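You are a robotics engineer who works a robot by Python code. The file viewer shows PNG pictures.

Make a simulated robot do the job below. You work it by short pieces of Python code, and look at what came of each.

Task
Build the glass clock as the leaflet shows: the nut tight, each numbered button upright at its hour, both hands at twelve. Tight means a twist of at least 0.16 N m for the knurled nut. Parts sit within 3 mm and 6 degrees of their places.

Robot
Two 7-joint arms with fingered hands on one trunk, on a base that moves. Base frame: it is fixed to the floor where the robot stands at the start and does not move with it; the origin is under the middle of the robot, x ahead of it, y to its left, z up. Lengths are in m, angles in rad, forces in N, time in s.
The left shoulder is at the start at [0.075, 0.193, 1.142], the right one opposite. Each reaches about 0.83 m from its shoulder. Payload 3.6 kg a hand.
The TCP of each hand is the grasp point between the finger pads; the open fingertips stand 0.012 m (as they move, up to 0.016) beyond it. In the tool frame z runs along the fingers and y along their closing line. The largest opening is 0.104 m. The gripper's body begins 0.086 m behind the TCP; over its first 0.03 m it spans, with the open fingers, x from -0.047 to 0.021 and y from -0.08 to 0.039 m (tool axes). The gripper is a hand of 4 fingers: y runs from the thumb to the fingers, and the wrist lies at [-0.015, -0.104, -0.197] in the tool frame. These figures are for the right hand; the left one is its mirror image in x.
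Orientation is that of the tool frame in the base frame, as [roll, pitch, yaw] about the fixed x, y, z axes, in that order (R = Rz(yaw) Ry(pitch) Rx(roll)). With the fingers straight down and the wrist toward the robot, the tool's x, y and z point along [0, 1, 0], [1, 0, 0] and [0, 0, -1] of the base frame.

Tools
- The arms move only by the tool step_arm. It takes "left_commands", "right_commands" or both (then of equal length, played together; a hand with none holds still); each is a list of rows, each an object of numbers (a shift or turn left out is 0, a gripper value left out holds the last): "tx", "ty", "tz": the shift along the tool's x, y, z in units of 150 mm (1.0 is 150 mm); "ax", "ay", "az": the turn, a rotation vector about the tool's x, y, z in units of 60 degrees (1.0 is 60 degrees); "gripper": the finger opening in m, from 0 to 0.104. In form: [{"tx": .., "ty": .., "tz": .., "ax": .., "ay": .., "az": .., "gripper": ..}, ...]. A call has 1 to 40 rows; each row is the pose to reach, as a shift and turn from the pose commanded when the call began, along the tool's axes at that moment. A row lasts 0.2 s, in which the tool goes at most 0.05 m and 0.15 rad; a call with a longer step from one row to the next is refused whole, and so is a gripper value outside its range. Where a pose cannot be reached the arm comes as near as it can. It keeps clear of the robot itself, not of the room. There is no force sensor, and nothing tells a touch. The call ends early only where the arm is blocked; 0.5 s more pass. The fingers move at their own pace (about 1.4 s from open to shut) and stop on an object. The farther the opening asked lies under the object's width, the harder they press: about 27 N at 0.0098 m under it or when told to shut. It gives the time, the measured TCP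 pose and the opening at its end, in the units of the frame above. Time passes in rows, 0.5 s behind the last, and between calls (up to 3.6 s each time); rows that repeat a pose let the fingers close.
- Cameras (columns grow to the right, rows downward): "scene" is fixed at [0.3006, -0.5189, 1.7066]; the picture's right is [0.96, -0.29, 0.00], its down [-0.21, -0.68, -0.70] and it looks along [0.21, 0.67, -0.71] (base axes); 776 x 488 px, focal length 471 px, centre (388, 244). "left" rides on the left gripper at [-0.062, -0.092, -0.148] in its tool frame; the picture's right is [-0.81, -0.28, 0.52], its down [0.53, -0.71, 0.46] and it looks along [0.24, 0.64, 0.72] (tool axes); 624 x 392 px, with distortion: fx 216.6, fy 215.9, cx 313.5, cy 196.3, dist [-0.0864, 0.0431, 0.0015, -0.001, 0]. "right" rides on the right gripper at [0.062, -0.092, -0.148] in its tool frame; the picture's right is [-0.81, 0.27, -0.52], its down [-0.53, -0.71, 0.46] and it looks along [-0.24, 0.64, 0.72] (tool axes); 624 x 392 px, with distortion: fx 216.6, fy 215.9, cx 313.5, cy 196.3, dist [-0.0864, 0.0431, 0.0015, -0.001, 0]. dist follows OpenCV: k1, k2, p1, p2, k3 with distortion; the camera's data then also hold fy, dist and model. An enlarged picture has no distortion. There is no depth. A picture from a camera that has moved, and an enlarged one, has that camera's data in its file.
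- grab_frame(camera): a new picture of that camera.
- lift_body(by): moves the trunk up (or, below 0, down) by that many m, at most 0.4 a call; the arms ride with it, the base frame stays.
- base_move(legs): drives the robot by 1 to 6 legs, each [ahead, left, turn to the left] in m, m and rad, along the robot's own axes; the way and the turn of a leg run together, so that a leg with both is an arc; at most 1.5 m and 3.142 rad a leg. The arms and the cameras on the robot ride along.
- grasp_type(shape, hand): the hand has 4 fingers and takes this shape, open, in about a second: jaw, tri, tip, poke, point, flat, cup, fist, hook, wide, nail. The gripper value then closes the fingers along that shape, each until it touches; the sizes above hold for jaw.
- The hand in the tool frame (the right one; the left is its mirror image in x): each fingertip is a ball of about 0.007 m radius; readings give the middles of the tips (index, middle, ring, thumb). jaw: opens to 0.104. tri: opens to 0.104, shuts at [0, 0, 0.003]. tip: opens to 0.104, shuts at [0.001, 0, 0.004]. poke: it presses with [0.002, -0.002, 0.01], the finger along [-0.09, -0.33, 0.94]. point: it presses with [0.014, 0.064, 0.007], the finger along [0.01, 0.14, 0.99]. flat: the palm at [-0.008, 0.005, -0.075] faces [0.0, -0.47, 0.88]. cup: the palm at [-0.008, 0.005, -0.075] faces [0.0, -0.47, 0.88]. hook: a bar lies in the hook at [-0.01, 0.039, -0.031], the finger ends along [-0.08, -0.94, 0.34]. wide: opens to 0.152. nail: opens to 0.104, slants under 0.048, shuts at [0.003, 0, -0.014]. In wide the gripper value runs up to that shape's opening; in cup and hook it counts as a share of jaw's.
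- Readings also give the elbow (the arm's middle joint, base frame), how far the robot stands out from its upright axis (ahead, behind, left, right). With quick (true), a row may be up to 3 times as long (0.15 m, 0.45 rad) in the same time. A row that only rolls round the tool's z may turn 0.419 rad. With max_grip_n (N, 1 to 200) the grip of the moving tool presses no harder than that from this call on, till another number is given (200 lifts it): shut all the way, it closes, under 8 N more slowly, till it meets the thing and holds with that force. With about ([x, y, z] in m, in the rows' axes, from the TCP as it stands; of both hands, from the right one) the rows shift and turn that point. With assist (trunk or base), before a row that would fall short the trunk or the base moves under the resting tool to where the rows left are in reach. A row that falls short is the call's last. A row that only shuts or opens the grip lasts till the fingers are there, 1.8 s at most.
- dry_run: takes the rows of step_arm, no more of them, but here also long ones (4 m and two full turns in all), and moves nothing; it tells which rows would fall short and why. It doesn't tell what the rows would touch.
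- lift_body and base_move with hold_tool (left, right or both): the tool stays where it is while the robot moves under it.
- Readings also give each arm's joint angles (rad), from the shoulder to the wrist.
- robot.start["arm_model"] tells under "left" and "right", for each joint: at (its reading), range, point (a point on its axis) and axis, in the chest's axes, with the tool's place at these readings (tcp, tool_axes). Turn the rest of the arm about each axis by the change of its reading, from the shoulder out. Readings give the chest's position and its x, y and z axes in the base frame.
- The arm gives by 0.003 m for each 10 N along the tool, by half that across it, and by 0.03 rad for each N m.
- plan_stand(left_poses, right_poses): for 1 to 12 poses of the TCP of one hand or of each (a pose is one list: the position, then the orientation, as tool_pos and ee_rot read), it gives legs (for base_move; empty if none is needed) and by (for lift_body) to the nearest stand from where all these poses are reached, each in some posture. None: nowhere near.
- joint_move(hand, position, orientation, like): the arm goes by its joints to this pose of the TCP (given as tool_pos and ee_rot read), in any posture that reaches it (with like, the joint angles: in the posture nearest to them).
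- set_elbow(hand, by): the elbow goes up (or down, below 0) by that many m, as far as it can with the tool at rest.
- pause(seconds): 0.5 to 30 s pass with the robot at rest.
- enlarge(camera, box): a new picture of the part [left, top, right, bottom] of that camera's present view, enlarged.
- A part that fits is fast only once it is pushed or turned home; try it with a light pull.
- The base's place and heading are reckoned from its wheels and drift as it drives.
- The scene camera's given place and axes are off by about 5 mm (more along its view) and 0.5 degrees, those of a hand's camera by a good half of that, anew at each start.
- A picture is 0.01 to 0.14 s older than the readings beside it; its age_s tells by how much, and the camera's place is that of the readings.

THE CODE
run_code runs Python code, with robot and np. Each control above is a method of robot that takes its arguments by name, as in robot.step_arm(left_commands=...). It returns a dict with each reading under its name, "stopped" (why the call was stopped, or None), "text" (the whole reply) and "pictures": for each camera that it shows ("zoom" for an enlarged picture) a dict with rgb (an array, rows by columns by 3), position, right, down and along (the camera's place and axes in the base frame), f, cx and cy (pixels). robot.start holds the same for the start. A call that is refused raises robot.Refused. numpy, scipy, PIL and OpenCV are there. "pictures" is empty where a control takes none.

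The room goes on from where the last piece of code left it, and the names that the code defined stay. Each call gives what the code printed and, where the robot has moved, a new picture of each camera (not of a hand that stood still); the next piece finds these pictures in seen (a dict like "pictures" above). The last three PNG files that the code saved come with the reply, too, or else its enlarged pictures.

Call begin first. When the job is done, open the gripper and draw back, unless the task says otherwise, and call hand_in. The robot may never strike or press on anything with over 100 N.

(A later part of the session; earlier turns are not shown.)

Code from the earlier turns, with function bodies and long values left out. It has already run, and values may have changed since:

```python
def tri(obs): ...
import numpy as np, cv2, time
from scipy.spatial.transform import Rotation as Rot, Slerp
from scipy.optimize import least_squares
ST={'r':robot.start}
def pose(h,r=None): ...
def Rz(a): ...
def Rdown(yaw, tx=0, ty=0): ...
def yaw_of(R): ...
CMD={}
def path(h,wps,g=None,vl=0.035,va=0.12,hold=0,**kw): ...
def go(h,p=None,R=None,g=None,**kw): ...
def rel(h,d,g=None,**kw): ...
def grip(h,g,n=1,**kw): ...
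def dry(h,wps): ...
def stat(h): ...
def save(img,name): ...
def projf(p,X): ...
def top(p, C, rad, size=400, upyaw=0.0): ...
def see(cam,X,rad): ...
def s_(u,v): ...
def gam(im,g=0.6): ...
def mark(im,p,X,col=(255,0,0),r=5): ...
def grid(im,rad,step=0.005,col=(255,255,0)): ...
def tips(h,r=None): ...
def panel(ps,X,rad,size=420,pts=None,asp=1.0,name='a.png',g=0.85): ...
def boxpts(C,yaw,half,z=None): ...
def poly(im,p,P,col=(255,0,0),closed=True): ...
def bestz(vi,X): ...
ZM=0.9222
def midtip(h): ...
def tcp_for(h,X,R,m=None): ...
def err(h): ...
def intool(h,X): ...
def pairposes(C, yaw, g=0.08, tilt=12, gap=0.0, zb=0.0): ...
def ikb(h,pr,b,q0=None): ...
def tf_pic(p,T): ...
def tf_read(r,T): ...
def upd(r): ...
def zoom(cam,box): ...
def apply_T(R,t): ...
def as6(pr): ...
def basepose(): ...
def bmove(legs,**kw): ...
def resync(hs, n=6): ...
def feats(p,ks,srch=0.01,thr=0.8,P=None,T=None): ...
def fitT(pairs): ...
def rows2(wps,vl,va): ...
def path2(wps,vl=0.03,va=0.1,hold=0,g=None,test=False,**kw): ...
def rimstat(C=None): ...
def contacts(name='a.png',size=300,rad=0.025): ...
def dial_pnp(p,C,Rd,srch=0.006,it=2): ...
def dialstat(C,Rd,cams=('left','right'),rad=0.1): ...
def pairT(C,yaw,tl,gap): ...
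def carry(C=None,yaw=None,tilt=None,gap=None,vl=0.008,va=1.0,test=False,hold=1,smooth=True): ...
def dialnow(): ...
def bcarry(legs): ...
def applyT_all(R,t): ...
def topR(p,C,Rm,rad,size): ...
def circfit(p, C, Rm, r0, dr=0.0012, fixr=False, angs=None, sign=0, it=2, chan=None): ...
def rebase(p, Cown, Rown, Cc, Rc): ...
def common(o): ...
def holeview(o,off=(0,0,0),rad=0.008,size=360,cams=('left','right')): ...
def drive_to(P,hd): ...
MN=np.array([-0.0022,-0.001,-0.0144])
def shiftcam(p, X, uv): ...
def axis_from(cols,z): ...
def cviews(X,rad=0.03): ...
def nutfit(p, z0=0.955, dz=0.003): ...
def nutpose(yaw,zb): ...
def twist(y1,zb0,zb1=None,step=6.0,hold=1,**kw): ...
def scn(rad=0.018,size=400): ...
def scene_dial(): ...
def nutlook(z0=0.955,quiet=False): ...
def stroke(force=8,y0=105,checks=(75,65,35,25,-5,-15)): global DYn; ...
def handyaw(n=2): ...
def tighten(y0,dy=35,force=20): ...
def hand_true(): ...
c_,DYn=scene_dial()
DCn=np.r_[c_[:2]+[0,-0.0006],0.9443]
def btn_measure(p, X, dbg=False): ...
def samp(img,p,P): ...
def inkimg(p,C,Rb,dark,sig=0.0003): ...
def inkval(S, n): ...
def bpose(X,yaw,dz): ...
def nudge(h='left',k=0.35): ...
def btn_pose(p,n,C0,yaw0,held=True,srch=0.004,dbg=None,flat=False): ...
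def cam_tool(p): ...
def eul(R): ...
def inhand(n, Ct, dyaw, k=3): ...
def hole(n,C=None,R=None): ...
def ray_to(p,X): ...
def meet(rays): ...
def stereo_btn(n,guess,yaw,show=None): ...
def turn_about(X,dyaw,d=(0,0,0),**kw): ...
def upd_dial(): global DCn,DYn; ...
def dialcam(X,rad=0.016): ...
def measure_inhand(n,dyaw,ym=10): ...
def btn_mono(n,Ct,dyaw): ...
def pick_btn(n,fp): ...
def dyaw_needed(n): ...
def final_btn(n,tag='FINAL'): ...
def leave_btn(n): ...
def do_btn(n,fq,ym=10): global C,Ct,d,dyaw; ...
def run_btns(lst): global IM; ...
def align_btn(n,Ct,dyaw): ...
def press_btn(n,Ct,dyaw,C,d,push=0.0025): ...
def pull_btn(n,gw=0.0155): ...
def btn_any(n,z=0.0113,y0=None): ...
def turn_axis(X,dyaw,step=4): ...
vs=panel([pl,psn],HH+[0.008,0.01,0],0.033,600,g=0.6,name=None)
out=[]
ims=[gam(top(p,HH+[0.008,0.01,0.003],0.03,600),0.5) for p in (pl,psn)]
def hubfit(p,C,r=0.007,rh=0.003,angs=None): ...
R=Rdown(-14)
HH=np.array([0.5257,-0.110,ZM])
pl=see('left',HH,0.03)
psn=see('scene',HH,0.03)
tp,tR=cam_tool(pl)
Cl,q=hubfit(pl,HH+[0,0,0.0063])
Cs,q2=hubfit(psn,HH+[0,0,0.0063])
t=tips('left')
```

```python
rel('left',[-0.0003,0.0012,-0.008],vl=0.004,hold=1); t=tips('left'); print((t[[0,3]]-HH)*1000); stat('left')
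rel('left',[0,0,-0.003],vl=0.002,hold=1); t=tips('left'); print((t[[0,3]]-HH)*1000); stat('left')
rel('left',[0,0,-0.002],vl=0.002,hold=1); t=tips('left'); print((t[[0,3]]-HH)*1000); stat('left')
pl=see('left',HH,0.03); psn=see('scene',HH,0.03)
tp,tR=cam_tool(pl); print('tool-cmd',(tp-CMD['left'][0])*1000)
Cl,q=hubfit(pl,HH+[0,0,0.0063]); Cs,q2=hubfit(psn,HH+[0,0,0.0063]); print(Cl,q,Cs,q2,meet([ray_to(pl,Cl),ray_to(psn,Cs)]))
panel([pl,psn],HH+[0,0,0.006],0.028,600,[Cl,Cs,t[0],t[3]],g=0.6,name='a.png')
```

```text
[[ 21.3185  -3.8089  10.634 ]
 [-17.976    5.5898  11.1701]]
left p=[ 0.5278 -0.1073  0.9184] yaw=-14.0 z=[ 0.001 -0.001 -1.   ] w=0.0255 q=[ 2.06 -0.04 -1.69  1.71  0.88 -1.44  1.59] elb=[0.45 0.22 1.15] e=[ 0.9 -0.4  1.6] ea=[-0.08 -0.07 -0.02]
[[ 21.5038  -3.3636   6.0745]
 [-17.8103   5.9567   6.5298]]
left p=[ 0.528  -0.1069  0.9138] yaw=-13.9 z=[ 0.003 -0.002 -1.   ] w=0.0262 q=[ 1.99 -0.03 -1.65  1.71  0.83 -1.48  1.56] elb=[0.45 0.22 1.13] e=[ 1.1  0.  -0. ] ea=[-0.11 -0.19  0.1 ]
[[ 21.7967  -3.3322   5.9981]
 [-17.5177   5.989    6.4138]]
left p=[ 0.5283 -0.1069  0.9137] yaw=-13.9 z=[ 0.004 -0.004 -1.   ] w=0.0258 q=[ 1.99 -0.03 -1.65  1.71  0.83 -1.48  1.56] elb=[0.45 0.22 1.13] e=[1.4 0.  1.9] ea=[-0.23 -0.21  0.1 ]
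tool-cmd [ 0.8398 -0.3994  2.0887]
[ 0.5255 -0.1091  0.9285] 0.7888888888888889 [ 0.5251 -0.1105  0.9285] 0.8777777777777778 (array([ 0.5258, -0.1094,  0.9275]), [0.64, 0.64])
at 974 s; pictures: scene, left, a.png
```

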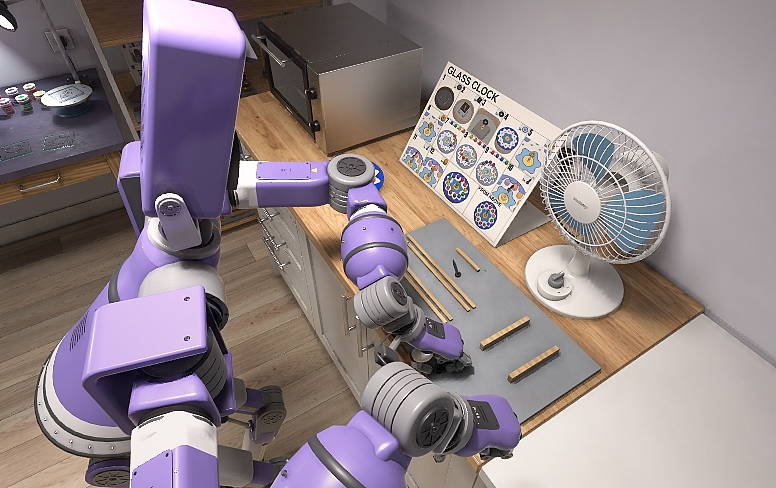

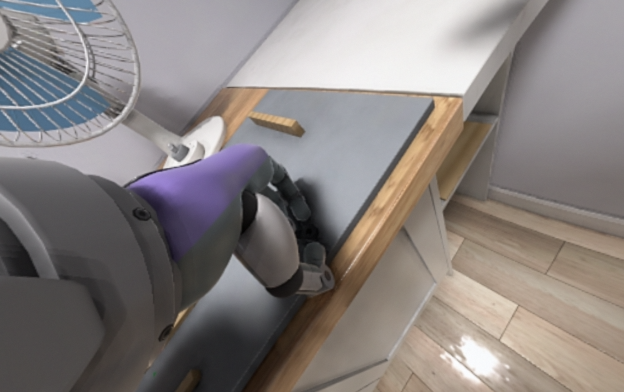

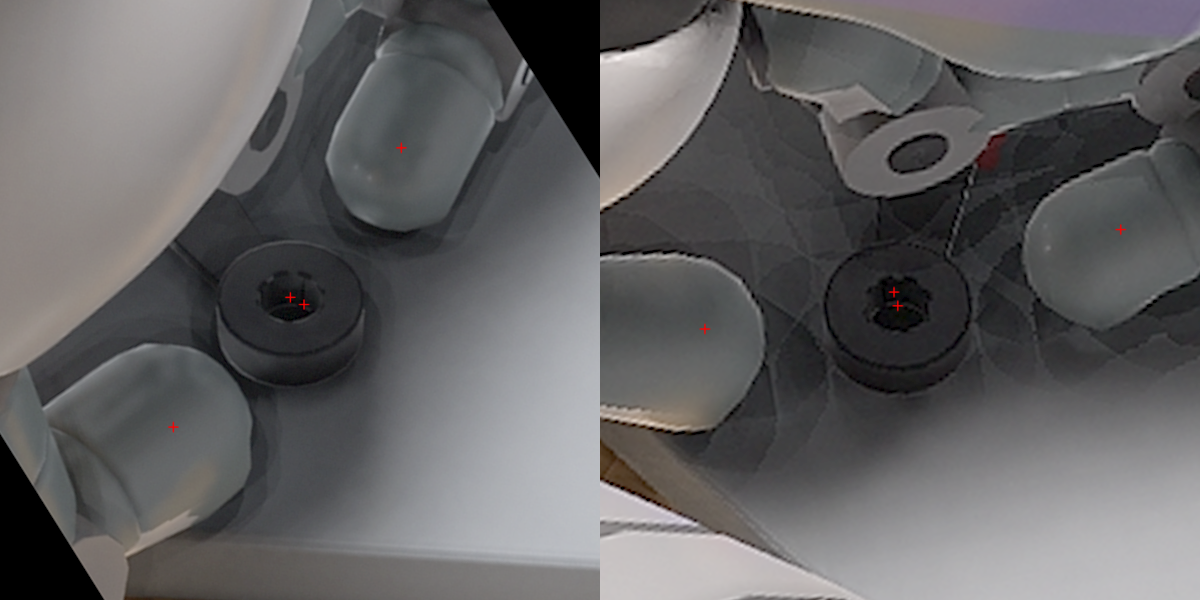

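```python
rel('left',[0,0,0.001],hold=0)
grip('left',0.0,max_grip_n=5); grip('left',0.0,n=2); stat('left'); print((tips('left')[[0,3]]-HH)*1000)
pl=see('left',HH,0.03); psn=see('scene',HH,0.03)
v1=panel([pl,psn],HH+[0,0,0.006],0.024,450,g=0.6,name=None)
rel('left',[0,0,0.016],vl=0.004,hold=2); stat('left')
X=HH+[0,0,0.02]
pl=see('left',X,0.03); psn=see('scene',X,0.03)
v2=panel([pl,psn],X,0.024,450,g=0.6,name=None)
save(np.vstack([np.hstack([v['rgb'] for v in vv]) for vv in (v1,v2)]),'a.png')
```

```text
left p=[ 0.5278 -0.1078  0.9141] yaw=-13.9 z=[ 0.003 -0.004 -1.   ] w=0.0091 q=[ 1.99 -0.03 -1.65  1.7   0.83 -1.48  1.56] elb=[0.45 0.22 1.13] e=[ 0.9 -0.9  1.3] ea=[-0.22 -0.16  0.1 ]
[[ 11.4376  -2.5158   5.3441]
 [-11.7886   3.1332   6.1585]]
left p=[ 0.5272 -0.1088  0.9306] yaw=-13.9 z=[ 0.002 -0.003 -1.   ] w=0.0085 q=[ 2.01 -0.03 -1.62  1.71  0.86 -1.5   1.54] elb=[0.45 0.22 1.14] e=[ 0.2 -1.9  1.8] ea=[-0.15 -0.12  0.1 ]
at 978 s; pictures: scene, left, a.png
```

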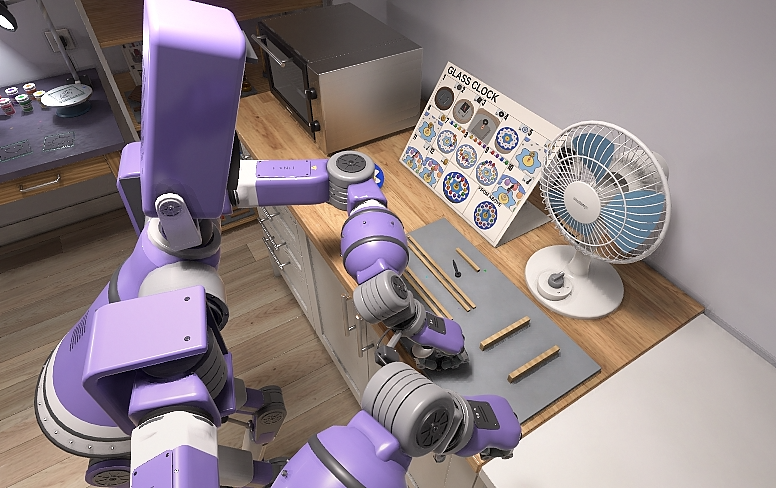

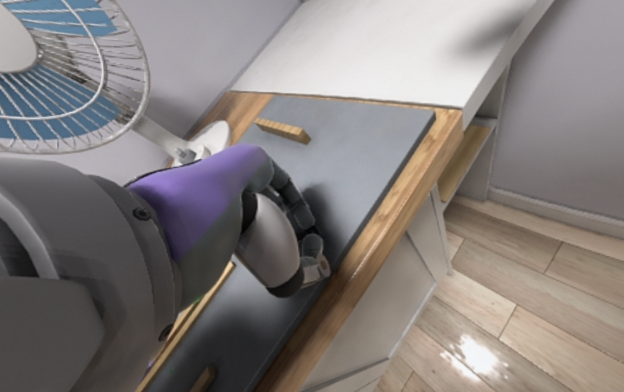

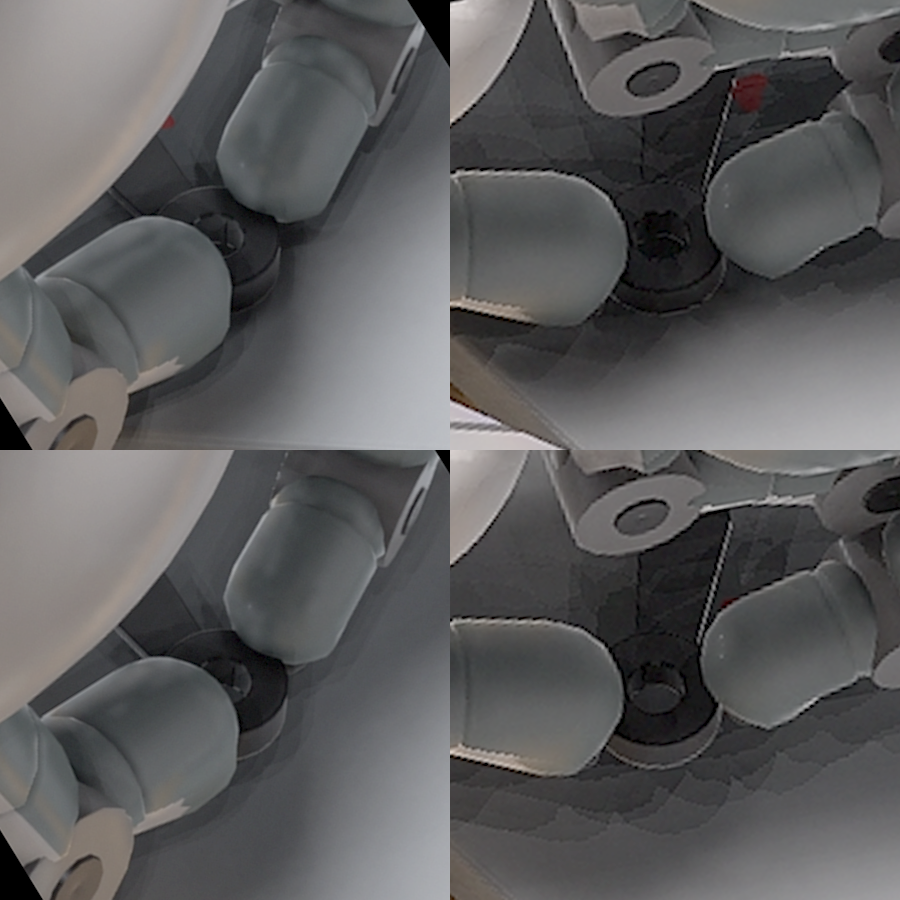

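```python
def held_views(rad=0.024,size=450,g=0.6,cams=('left','scene')):
    tp,tR=pose('left'); X=tp+tR@np.array([-0.0015,-0.001,-0.0135])
    ps=[see(c,X,rad*1.25) for c in cams]
    return X,ps,np.hstack([v['rgb'] for v in panel(ps,X,rad,size,g=g,name=None)])
upd(robot.pause(seconds=2)); stat('left')
X,ps,i1=held_views()
rel('left',[0,0,0.03],vl=0.008,hold=2); stat('left')
X,ps,i2=held_views()
save(np.vstack([i1,i2]),'a.png')
```

```text
left p=[ 0.5272 -0.1089  0.9305] yaw=-13.9 z=[ 0.002 -0.003 -1.   ] w=0.0076 q=[ 2.01 -0.03 -1.62  1.71  0.86 -1.5   1.54] elb=[0.45 0.22 1.14] e=[ 0.2 -2.   1.7] ea=[-0.15 -0.12  0.1 ]
left p=[ 0.5268 -0.1069  0.9606] yaw=-13.9 z=[ 0.002 -0.003 -1.   ] w=0.0076 q=[ 2.05 -0.03 -1.56  1.72  0.9  -1.54  1.52] elb=[0.45 0.22 1.15] e=[-0.1  0.   1.8] ea=[-0.15 -0.12  0.1 ]
at 981 s; pictures: scene, left, a.png
```

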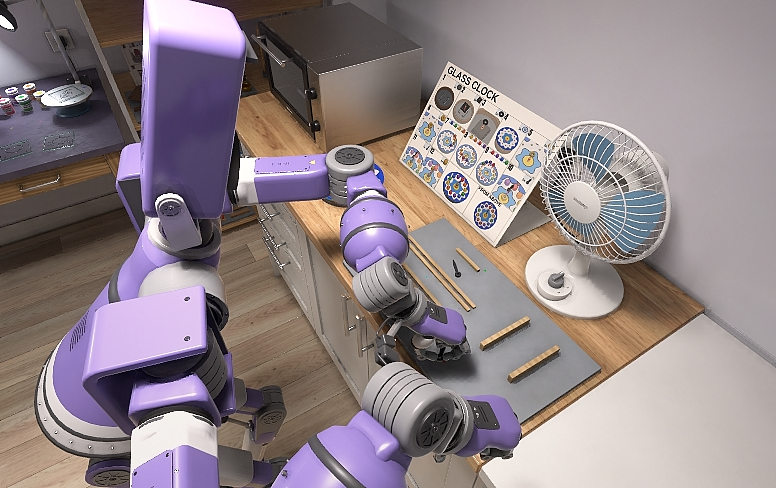

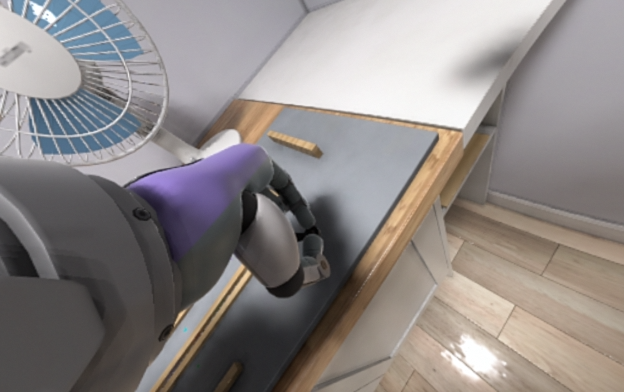

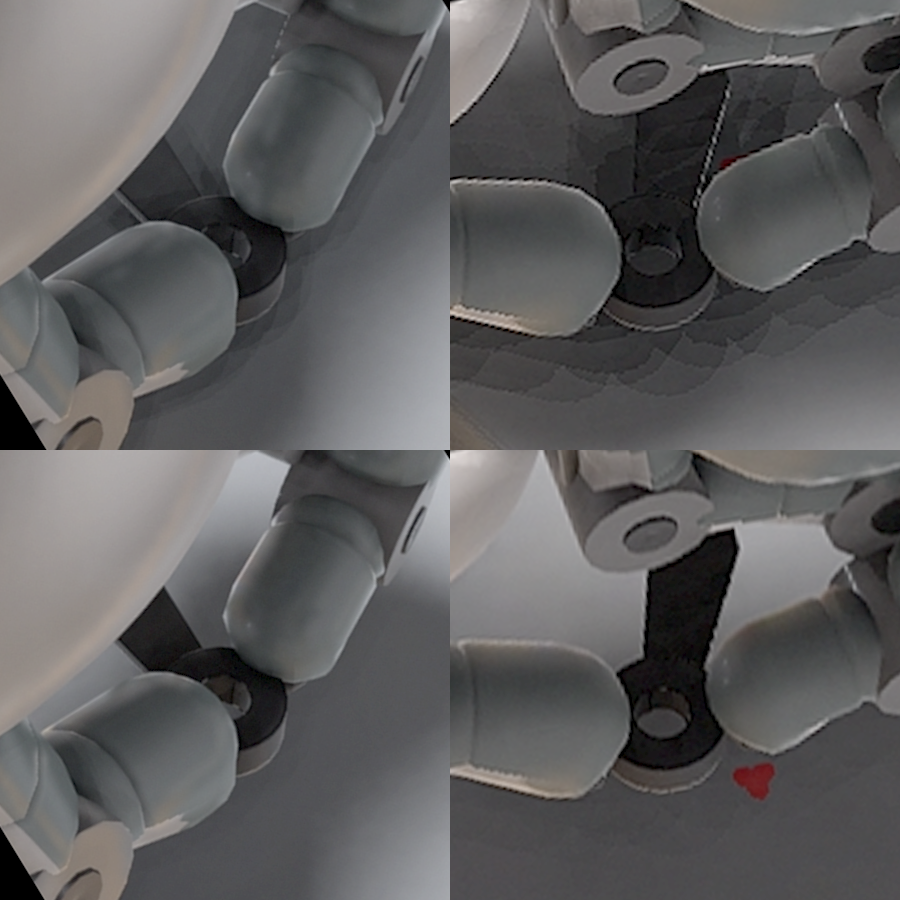

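```python
R=Rdown(-14); CT0=np.array([-0.0015,-0.001,-0.0135])
path('left',[(np.array([0.527,-0.10,0.985]),R),(np.array([0.50,0.38,0.995]),R)],vl=0.03)
stat('left'); nudge(k=0.6)
go('left',DCn+[0,0,0.055]-R@CT0,R,vl=0.015,hold=2); stat('left'); nudge(k=0.5)
X,ps,i1=held_views(0.04,600)
save(i1,'a.png')
```

```text
left p=[0.5018 0.3791 0.9949] yaw=-13.9 z=[ 0.003 -0.004 -1.   ] w=0.0075 q=[ 2.    1.61 -1.38  2.26  1.37 -1.07  0.48] elb=[0.16 0.57 1.16] e=[ 1.8 -0.9 -0.1] ea=[-0.22 -0.16  0.1 ]
left p=[0.4974 0.4928 0.988 ] yaw=-14.0 z=[ 0.003  0.003 -1.   ] w=0.0075 q=[ 1.99  1.75 -1.4   1.99  1.62 -0.99 -0.01] elb=[0.11 0.57 1.17] e=[-0.9 -0.9  2.2] ea=[ 0.2  -0.14 -0.02]
at 987 s; pictures: scene, left, a.png
```

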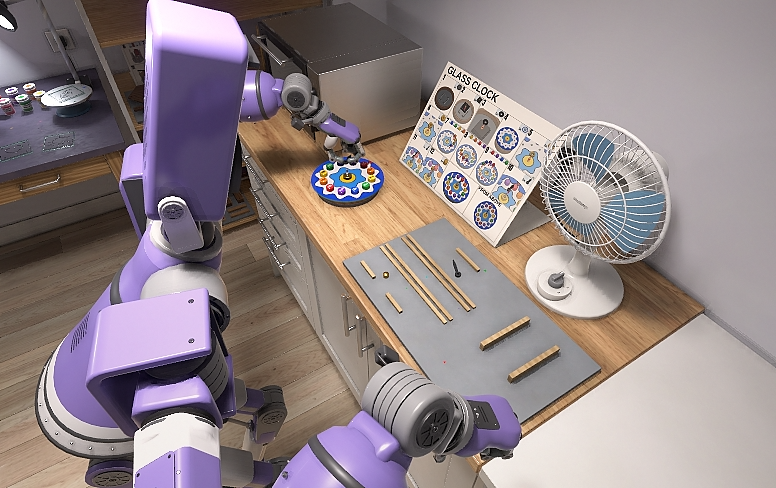

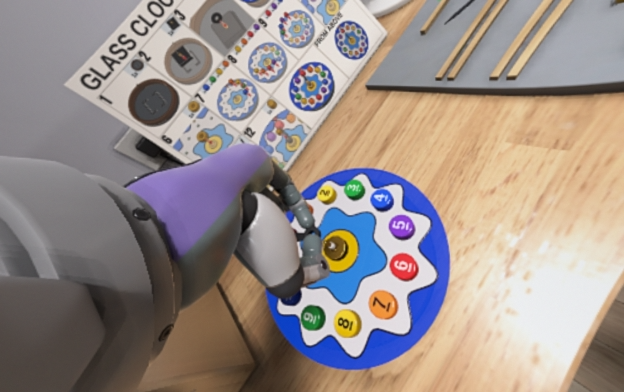

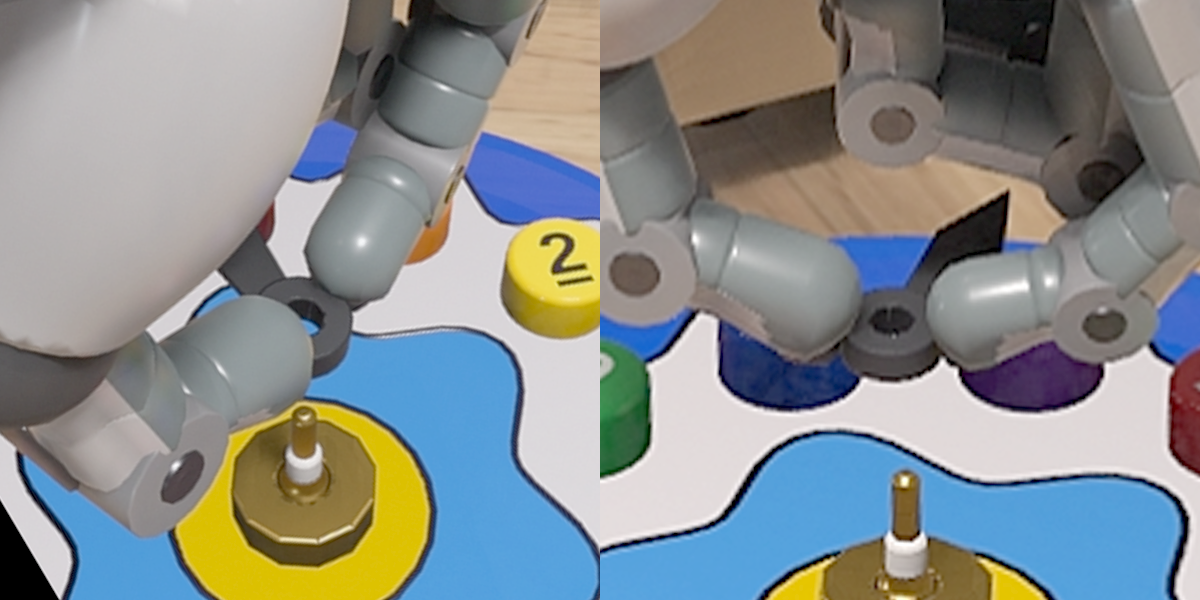

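```python
upd_dial()
def both(X,rad=0.025):
    pl,k=dialcam(X,rad); return [pl,see('scene',X,rad)]
S0=DCn+[0,0,0.02]
psS=both(S0,0.018)
vS=panel(psS,S0,0.014,700,g=0.8,name=None)
ims=[]
for v in vS:
    im=v['rgb'].copy(); mark(im,v,[DCn+[0,0,z] for z in np.arange(0.008,0.031,0.002)],r=4); ims.append(im)
save(np.hstack(ims),'a.png')
tp,tR=cam_tool(psS[0]); print('tool-cmd',(tp-CMD['left'][0])*1000)
```

```text
dial [0.4969 0.4925 0.9443] 33.1 24
Traceback (most recent call last):
  File "code139", line 5, in <module>
    psS=both(S0,0.018)
  File "code139", line 3, in both
    pl,k=dialcam(X,rad); return [pl,see('scene',X,rad)]
                                    ~~~^^^^^^^^^^^^^^^
  File "code21", line 24, in see
    z=zoom_at(cam,X,rad); return None if z is None else fix(z)
  File "code11", line 7, in zoom_at
    X=np.array(X,float); d=(X-base['position'])@base['along']
                              ~~~~^^^^^^^^^^^^
IndexError: only integers, slices (`:`), ellipsis (`...`), numpy.newaxis (`None`) and integer or boolean arrays are valid indices
at 987 s; pictures: 1718_zoom.png, 1719_zoom.png, 1720_zoom.png
```

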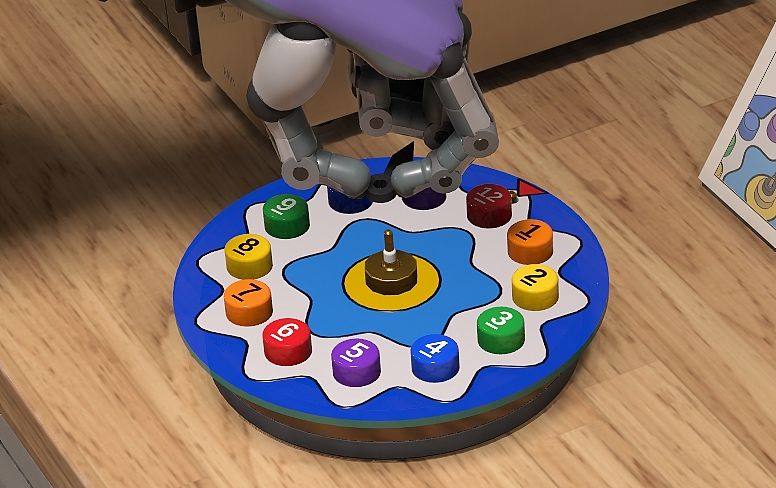

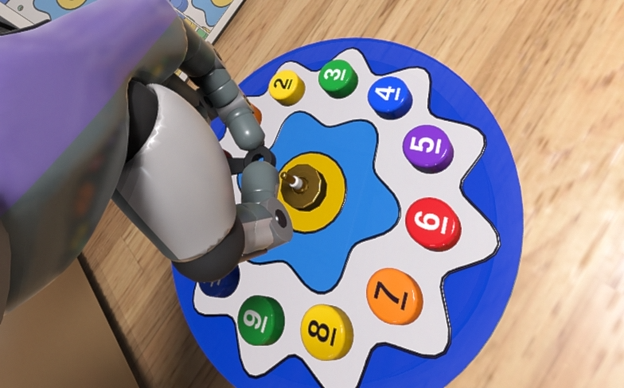

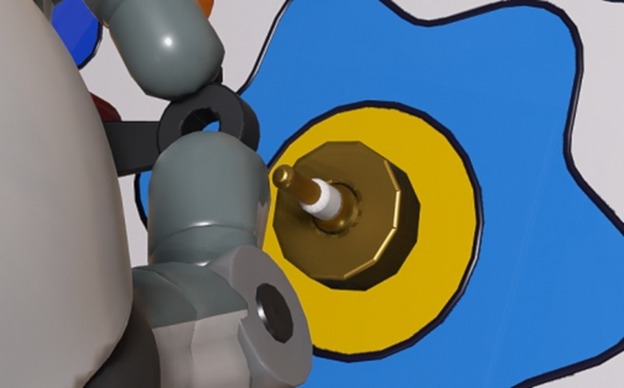

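```python
S0=dict(seen['scene'])
XS=DCn+[0,0,0.02]
psS=both(XS,0.018)
vS=panel(psS,XS,0.014,700,g=0.8,name=None)
ims=[]
for v in vS:
    im=v['rgb'].copy(); mark(im,v,[DCn+[0,0,z] for z in np.arange(0.008,0.031,0.002)],r=4); ims.append(im)
save(np.hstack(ims),'a.png')
tp,tR=cam_tool(psS[0]); print('tool-cmd',(tp-CMD['left'][0])*1000)
```

```text
tool-cmd [-0.0551  0.0982 -0.2684]
at 987 s; pictures: a.png
```

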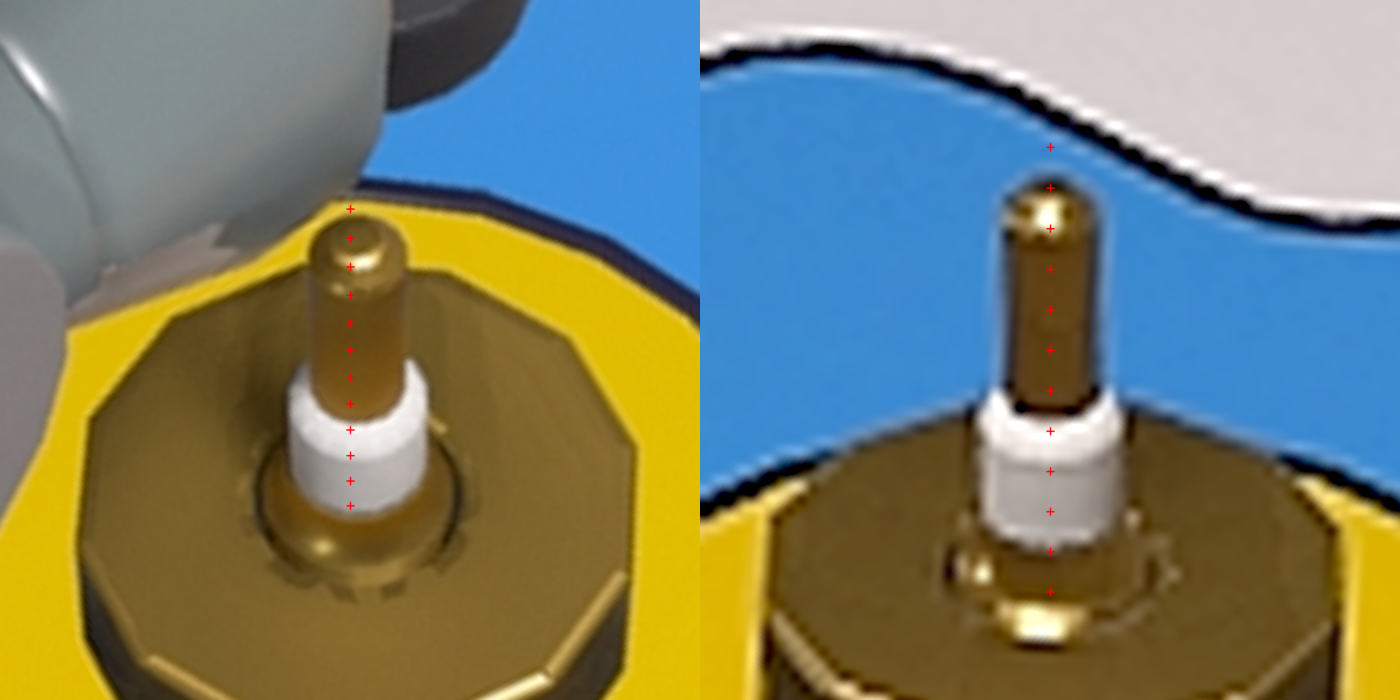

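```python
AXS=axis_from([(vS[0],(358.5,350)),(vS[1],(351.7,350))],DCn[2])-DCn; print('shaft off',AXS*1000)
AXSd=Rz(DYn).T@AXS
def shaft(z=0): return DCn+Rz(DYn)@AXSd+[0,0,z]
HOUR=dict(r=0.0069,rh=0.003,h=0.006,zb=-0.0026,bl=[(0.0062,0.0032),(0.0227,0.0051),(0.0352,0.0)])
def hand_edges(Mo,n=60):
    # points, in-plane outward normals, tag
    P=[];N=[];T=[]
    a=np.linspace(0,2*np.pi,n,endpoint=False); D=np.c_[np.cos(a),np.sin(a),0*a]; Tn=np.c_[-np.sin(a),np.cos(a),0*a]
    for tag,r,z in (('top',Mo['r'],0),('hole',Mo['rh'],0),('bot',Mo['r'],-Mo['h'])):
        P+=list(D*r+[0,0,z]); N+=list(Tn); T+=[tag]*n
    b=Mo['bl']
    for s in (1,-1):
        for (x0,y0),(x1,y1) in zip(b[:-1],b[1:]):
            k=int((x1-x0)/0.0007)
            for t in (np.arange(k)+0.5)/k:
                P.append([x0+t*(x1-x0),s*(y0+t*(y1-y0)),Mo['zb']]); d=np.array([x1-x0,s*(y1-y0),0]); N.append(d/np.linalg.norm(d)); T.append('blade')
    return np.array(P),np.array(N),np.array(T)
def draw_hand(v,Mo,C,R,col=(255,255,0)):
    P,N,T=hand_edges(Mo); im=v['rgb'].copy()
    for u,w in projf(v,C+P@R.T): cv2.circle(im,(int(u*16),int(w*16)),14,col,-1,cv2.LINE_AA,4)
    return im
tp,tR=cam_tool(psS[0]); X=tp+tR@np.array([-0.0015,-0.001,-0.0135])
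psH=both(X+Rz(51)[:,0]*0.008,0.03); vH=panel(psH,X+Rz(51)[:,0]*0.006,0.022,700,g=0.6,name='a.png')
```

```text
shaft off [-0.0022 -0.3606  0.    ]
at 987 s; pictures: a.png
```

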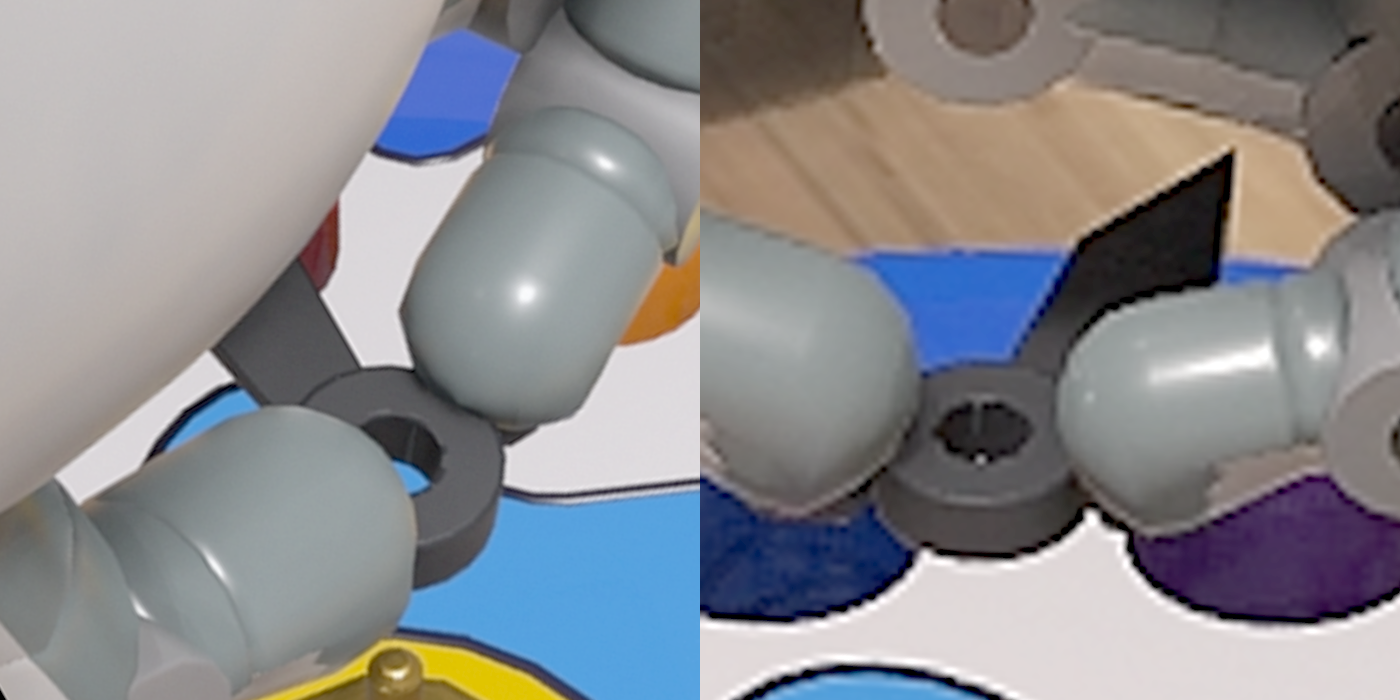

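```python
def curve(Mo,tag):
    a=np.linspace(0,2*np.pi,721); D=np.c_[np.cos(a),np.sin(a),0*a]
    if tag=='top': return D*Mo['r']
    if tag=='hole': return D*Mo['rh']
    if tag=='bot': return D*Mo['r']+[0,0,-Mo['h']]
    if tag=='hbot': return D*Mo['rh']+[0,0,-Mo['h']]
    b=np.array(Mo['bl']); 
    if tag=='tip': return np.array([[b[-1,0],0,Mo['zb']]]*2)
    if tag in('shL','shR'): return np.array([[b[1,0],b[1,1]*(1 if tag=='shL' else -1),Mo['zb']]]*2)
    x=np.linspace(b[0,0]-0.002,b[-1,0],600); y=np.where(x<b[1,0],b[0,1]+(x-b[0,0])*(b[1,1]-b[0,1])/(b[1,0]-b[0,0]),np.interp(x,b[:,0],b[:,1]))
    return np.c_[x,y*(1 if tag=='bL' else -1),0*x+Mo['zb']]
def fit_pts(Mo,obs,C0,yaw0,free=('h','zb'),flat=False):
    def unpack(x):
        M_=dict(Mo); 
        for i,k in enumerate(free): M_[k]=Mo[k]+x[6+i]
        rv=x[3:6]*50*([0,0,1] if flat else [1,1,1])
        return C0+x[:3],Rot.from_rotvec(rv).as_matrix()@Rz(yaw0),M_
    def f(x):
        C,R,M_=unpack(x); r=[]
        for v,tag,pts in obs:
            q=projf(v,C+curve(M_,tag)@R.T); sc=np.linalg.norm(np.array(v['position'])-C)/v['f']*1000
            for p in pts:
                if tag in('tip','shL','shR'): r+=list((q[0]-p)*sc)
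                else:
                    i=np.clip(np.argmin(np.linalg.norm(q-p,axis=1)),0,len(q)-2); t=q[i+1]-q[i]; t/=np.linalg.norm(t); d=p-q[i]; r.append((t[0]*d[1]-t[1]*d[0])*sc)
        return np.r_[r,x[6:]*100,x[3:5]*(1000 if flat else 0)]
    s=least_squares(f,np.zeros(6+len(free)),x_scale=0.001,diff_step=None,loss='soft_l1',f_scale=0.15,jac=lambda x:np.stack([(f(x+2e-5*e)-f(x-2e-5*e))/4e-5 for e in np.eye(len(x))],1))
    return (*unpack(s.x),np.sqrt(np.mean(s.fun**2)))
o7=np.array([700,0])
obs=[(vH[0],'top',np.array([(340,374),(365,367),(395,367),(503,460),(495,492),(470,523),(440,538),(416,544),(305,403)])),
(vH[0],'hole',np.array([(365,424),(390,416),(420,422),(440,445),(443,465),(430,486),(413,493)])),
(vH[0],'bot',np.array([(490,535),(470,562),(445,580),(416,588)])),
(vH[0],'bR',np.array([(300,260),(330,315),(359,366)])),(vH[0],'bL',np.array([(225,342),(250,375),(275,403)])),
(vH[1],'top',np.array([(975,362),(940,370),(1020,366),(930,496),(975,503),(1030,494),(1065,472)])-o7),
(vH[1],'hole',np.array([(935,432),(1032,428),(982,401),(982,462)])-o7),
(vH[1],'bot',np.array([(880,512),(920,548),(975,556),(1030,550),(1075,524)])-o7),
(vH[1],'tip',np.array([(1234,148)])-o7),(vH[1],'shL',np.array([(1078,241)])-o7),(vH[1],'bL',np.array([(1012,358)])-o7),(vH[1],'bR',np.array([(1220,280)])-o7)]
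C,R,Mh,e=fit_pts(HOUR,obs,X+[0,0,0.001],51,free=('h','zb','r','rh'))
print(C-shaft(),eul(R),R[:,2],Mh,e)
tp,tR=cam_tool(psH[0]); CtH=tR.T@(C-tp); RtH=tR.T@R; print(CtH*1000, eul(R)[2]-yaw_of(tR))
save(np.hstack([draw_hand(v,Mh,C,R) for v in vH]),'a.png')
```

```text
[-0.002  -0.0003  0.0537] [ 1.21   -5.6815 51.5318] [-0.045  -0.0906  0.9949] {'r': np.float64(0.006741387006850752), 'rh': np.float64(0.0029985751710343007), 'h': np.float64(0.004788287768345028), 'zb': np.float64(-0.003385509803767453), 'bl': [(0.0062, 0.0032), (0.0227, 0.0051), (0.0352, 0.0)]} 0.1649710939170692
[ -2.1635  -2.3934 -11.3693] 65.73386967905125
at 987 s; pictures: a.png
```

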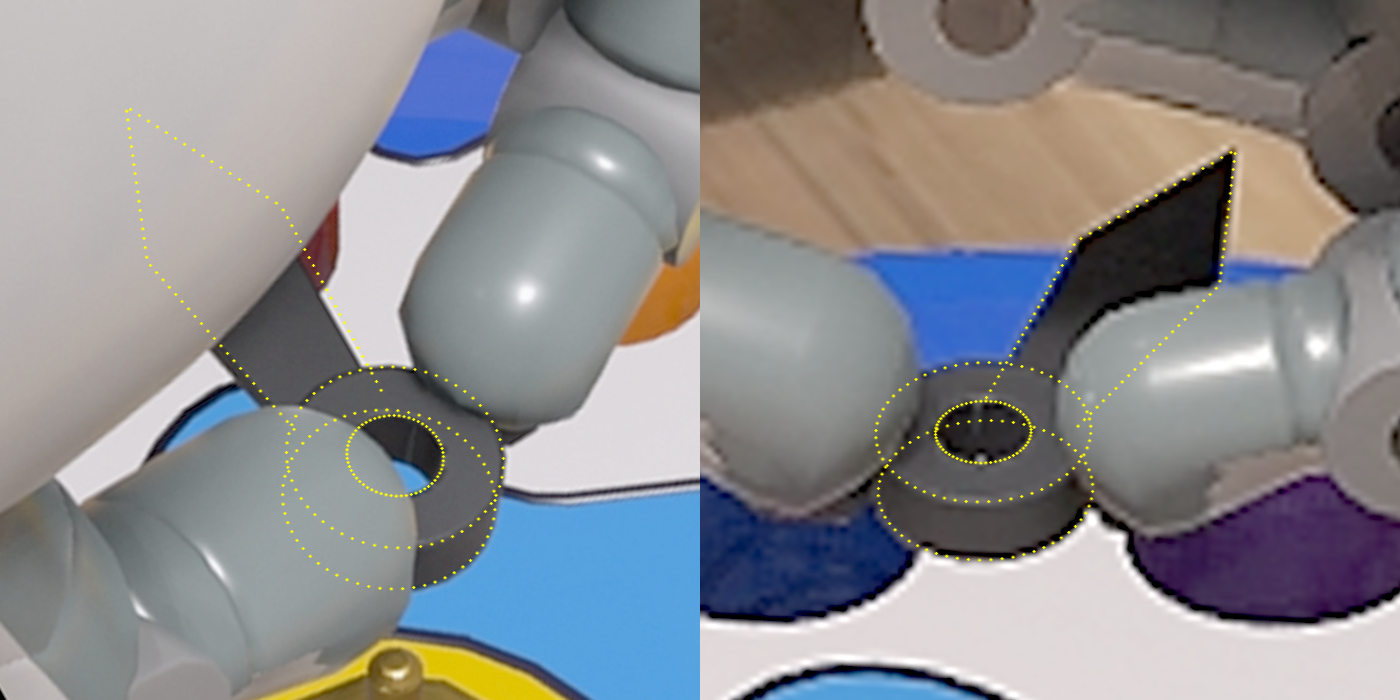

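```python
HOUR.update(Mh); HOUR['r']=0.00685
Rgoal=Rz(DYn)@RtH.T
pg=shaft(0.018)-Rgoal@CtH
print(yaw_of(Rgoal),Rgoal[:,2],pg)
wr=pg+Rgoal@np.array([0.015,-0.104,-0.197]); print('wrist',wr,np.linalg.norm(wr[:2]-[0.471,0.639]))
p0,R0=CMD['left']; wr0=p0+R0@np.array([0.015,-0.104,-0.197]); print('now',wr0,np.linalg.norm(wr0[:2]-[0.471,0.639]))
print(dry('left',[(pg+[0,0,0.03],Rgoal),(pg,Rgoal)]))
p=see('scene',wr0,0.14)
v=panel([p],wr0+[0,0,-0.03],0.14,800,[wr0,[0.471,0.639,1.17],[0.471,0.639,0.95]],name='a.png')
```

```text
-32.75924608380594 [-0.0719 -0.0701 -0.9949] [0.4993 0.4919 0.9507]
wrist [0.4341 0.5745 1.1476] 0.07432997274375253
now [0.4003 0.5326 1.1838] 0.1277356158232812
every row is in reach
left fingertips at the last pose, as now bent (base frame): [[0.509, 0.485, 0.964], [0.508, 0.506, 1.007], [0.515, 0.521, 1.012], [0.489, 0.499, 0.966]]
at 987 s; pictures: scene, a.png
```

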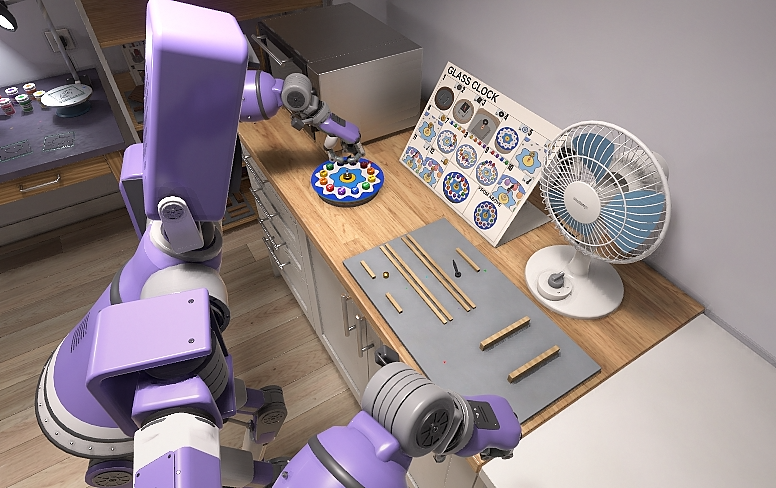

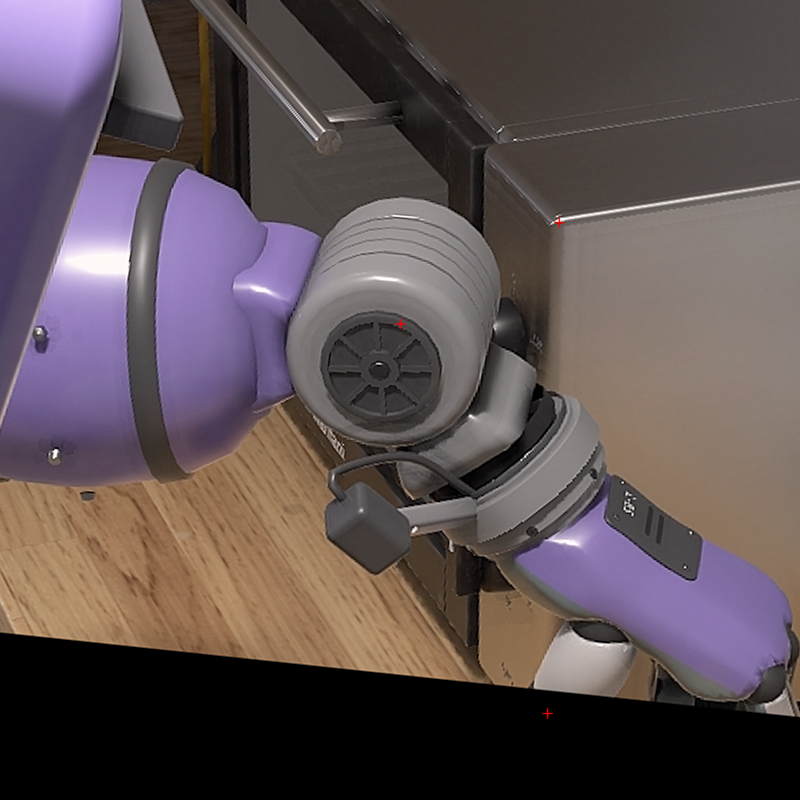

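```python
def hand_now(Mo,Ct,Rt_,show=True,rad=0.02,size=600,tag=''):
    tp,tR=pose('left'); X=tp+tR@Ct; ps=both(X,rad*1.35); tp,tR=cam_tool(ps[0]); C=tp+tR@Ct; R=tR@Rt_
    B=C-R[:,2]*Mo['h']; d=tp-CMD['left'][0]
    print(f"  {tag} top-shaft {((C-shaft())*1000).round(2)} bottom {((B-shaft())*1000).round(2)} yaw {eul(R)[2]-DYn:.1f} tilt {np.degrees(R[:2,2]).round(1)} tool-cmd {(d*1000).round(2)} w {ST['r']['left_grip_width']}")
    vs=panel(ps,C+R[:,0]*0.004-[0,0,0.004],rad,size,g=0.6,name=None); ims=[]
    for v in vs:
        im=draw_hand(v,Mo,C,R); mark(im,v,[shaft(z) for z in (0.012,0.018,0.0275)],r=4); ims.append(im)
    im=np.hstack(ims)
    if show: save(im,'a.png')
    return C,R,d,vs,im
def part_go(Cg,Rg,Ct,Rt_,d=np.zeros(3),**kw):
    R=Rg@Rt_.T; return go('left',Cg-R@Ct-d,R,**kw)
Rg=Rz(DYn)@Rot.from_euler('y',-1.0,degrees=True).as_matrix()
part_go(shaft(0.05),Rg,CtH,RtH,vl=0.008,va=0.06,hold=1); stat('left')
part_go(shaft(0.038),Rg,CtH,RtH,vl=0.004,hold=2); stat('left')
C,R,d,vH,im=hand_now(HOUR,CtH,RtH,rad=0.024,size=700)
```

```text
left p=[0.5001 0.492  0.9832] yaw=-32.7 z=[-0.059 -0.062 -0.996] w=0.0075 q=[ 1.99  1.66 -1.41  1.76  1.96 -1.12 -0.52] elb=[0.14 0.57 1.16] e=[ 0.6 -0.   0.4] ea=[-0.06  0.11  0.08]
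left p=[0.5004 0.4917 0.9697] yaw=-32.7 z=[-0.059 -0.062 -0.996] w=0.0075 q=[ 1.97  1.66 -1.43  1.76  1.96 -1.08 -0.53] elb=[0.14 0.57 1.16] e=[ 0.9 -0.3 -1.1] ea=[-0.06  0.11  0.08]
   top-shaft [-0.26  0.35 37.23] bottom [-0.21  0.39 32.44] yaw -0.1 tilt [-0.6 -0.4] tool-cmd [-0.3   0.33 -0.78] w 0.0075
at 990 s; pictures: scene, left, a.png
```

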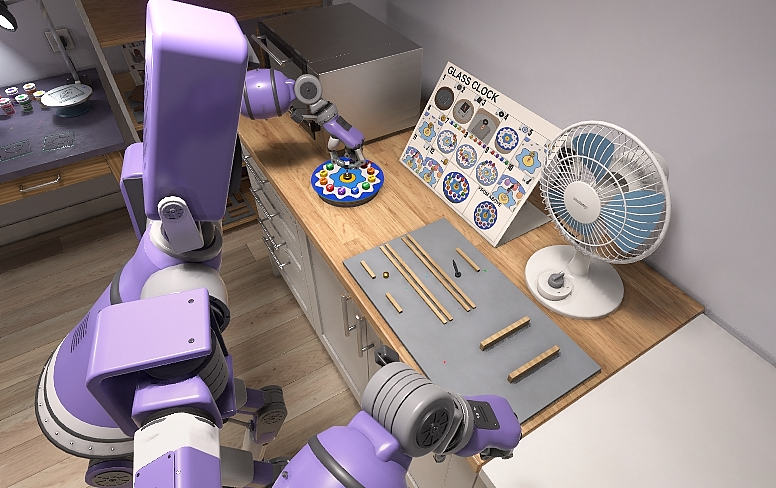

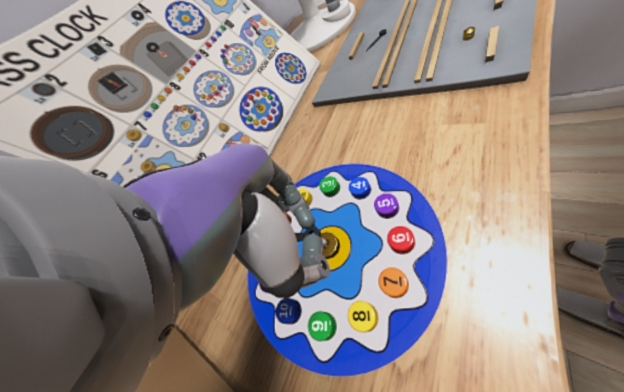

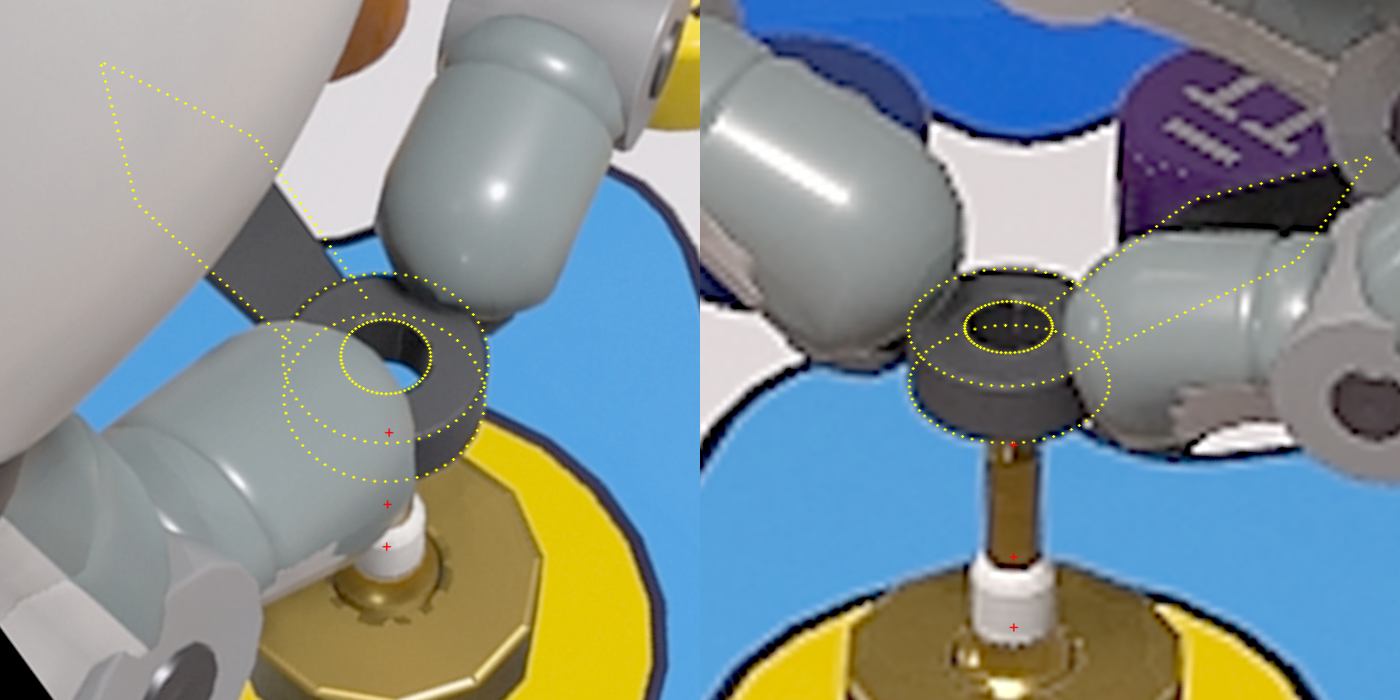

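```python
e=shaft(0.0245)-C
rel('left',e,vl=0.002,hold=2); stat('left')
C,R,d,vH,im=hand_now(HOUR,CtH,RtH,rad=0.024,size=700)
```

```text
left p=[0.5006 0.4908 0.9589] yaw=-32.6 z=[-0.06  -0.062 -0.996] w=0.0075 q=[ 1.95  1.66 -1.45  1.76  1.97 -1.04 -0.55] elb=[0.14 0.57 1.16] e=[ 0.9 -0.9  0.9] ea=[-0.08  0.19  0.19]
   top-shaft [-0.2  -0.12 25.39] bottom [-0.14 -0.08 20.6 ] yaw -0.1 tilt [-0.7 -0.4] tool-cmd [-0.48  0.2   0.11] w 0.0075
at 992 s; pictures: scene, left, a.png
```

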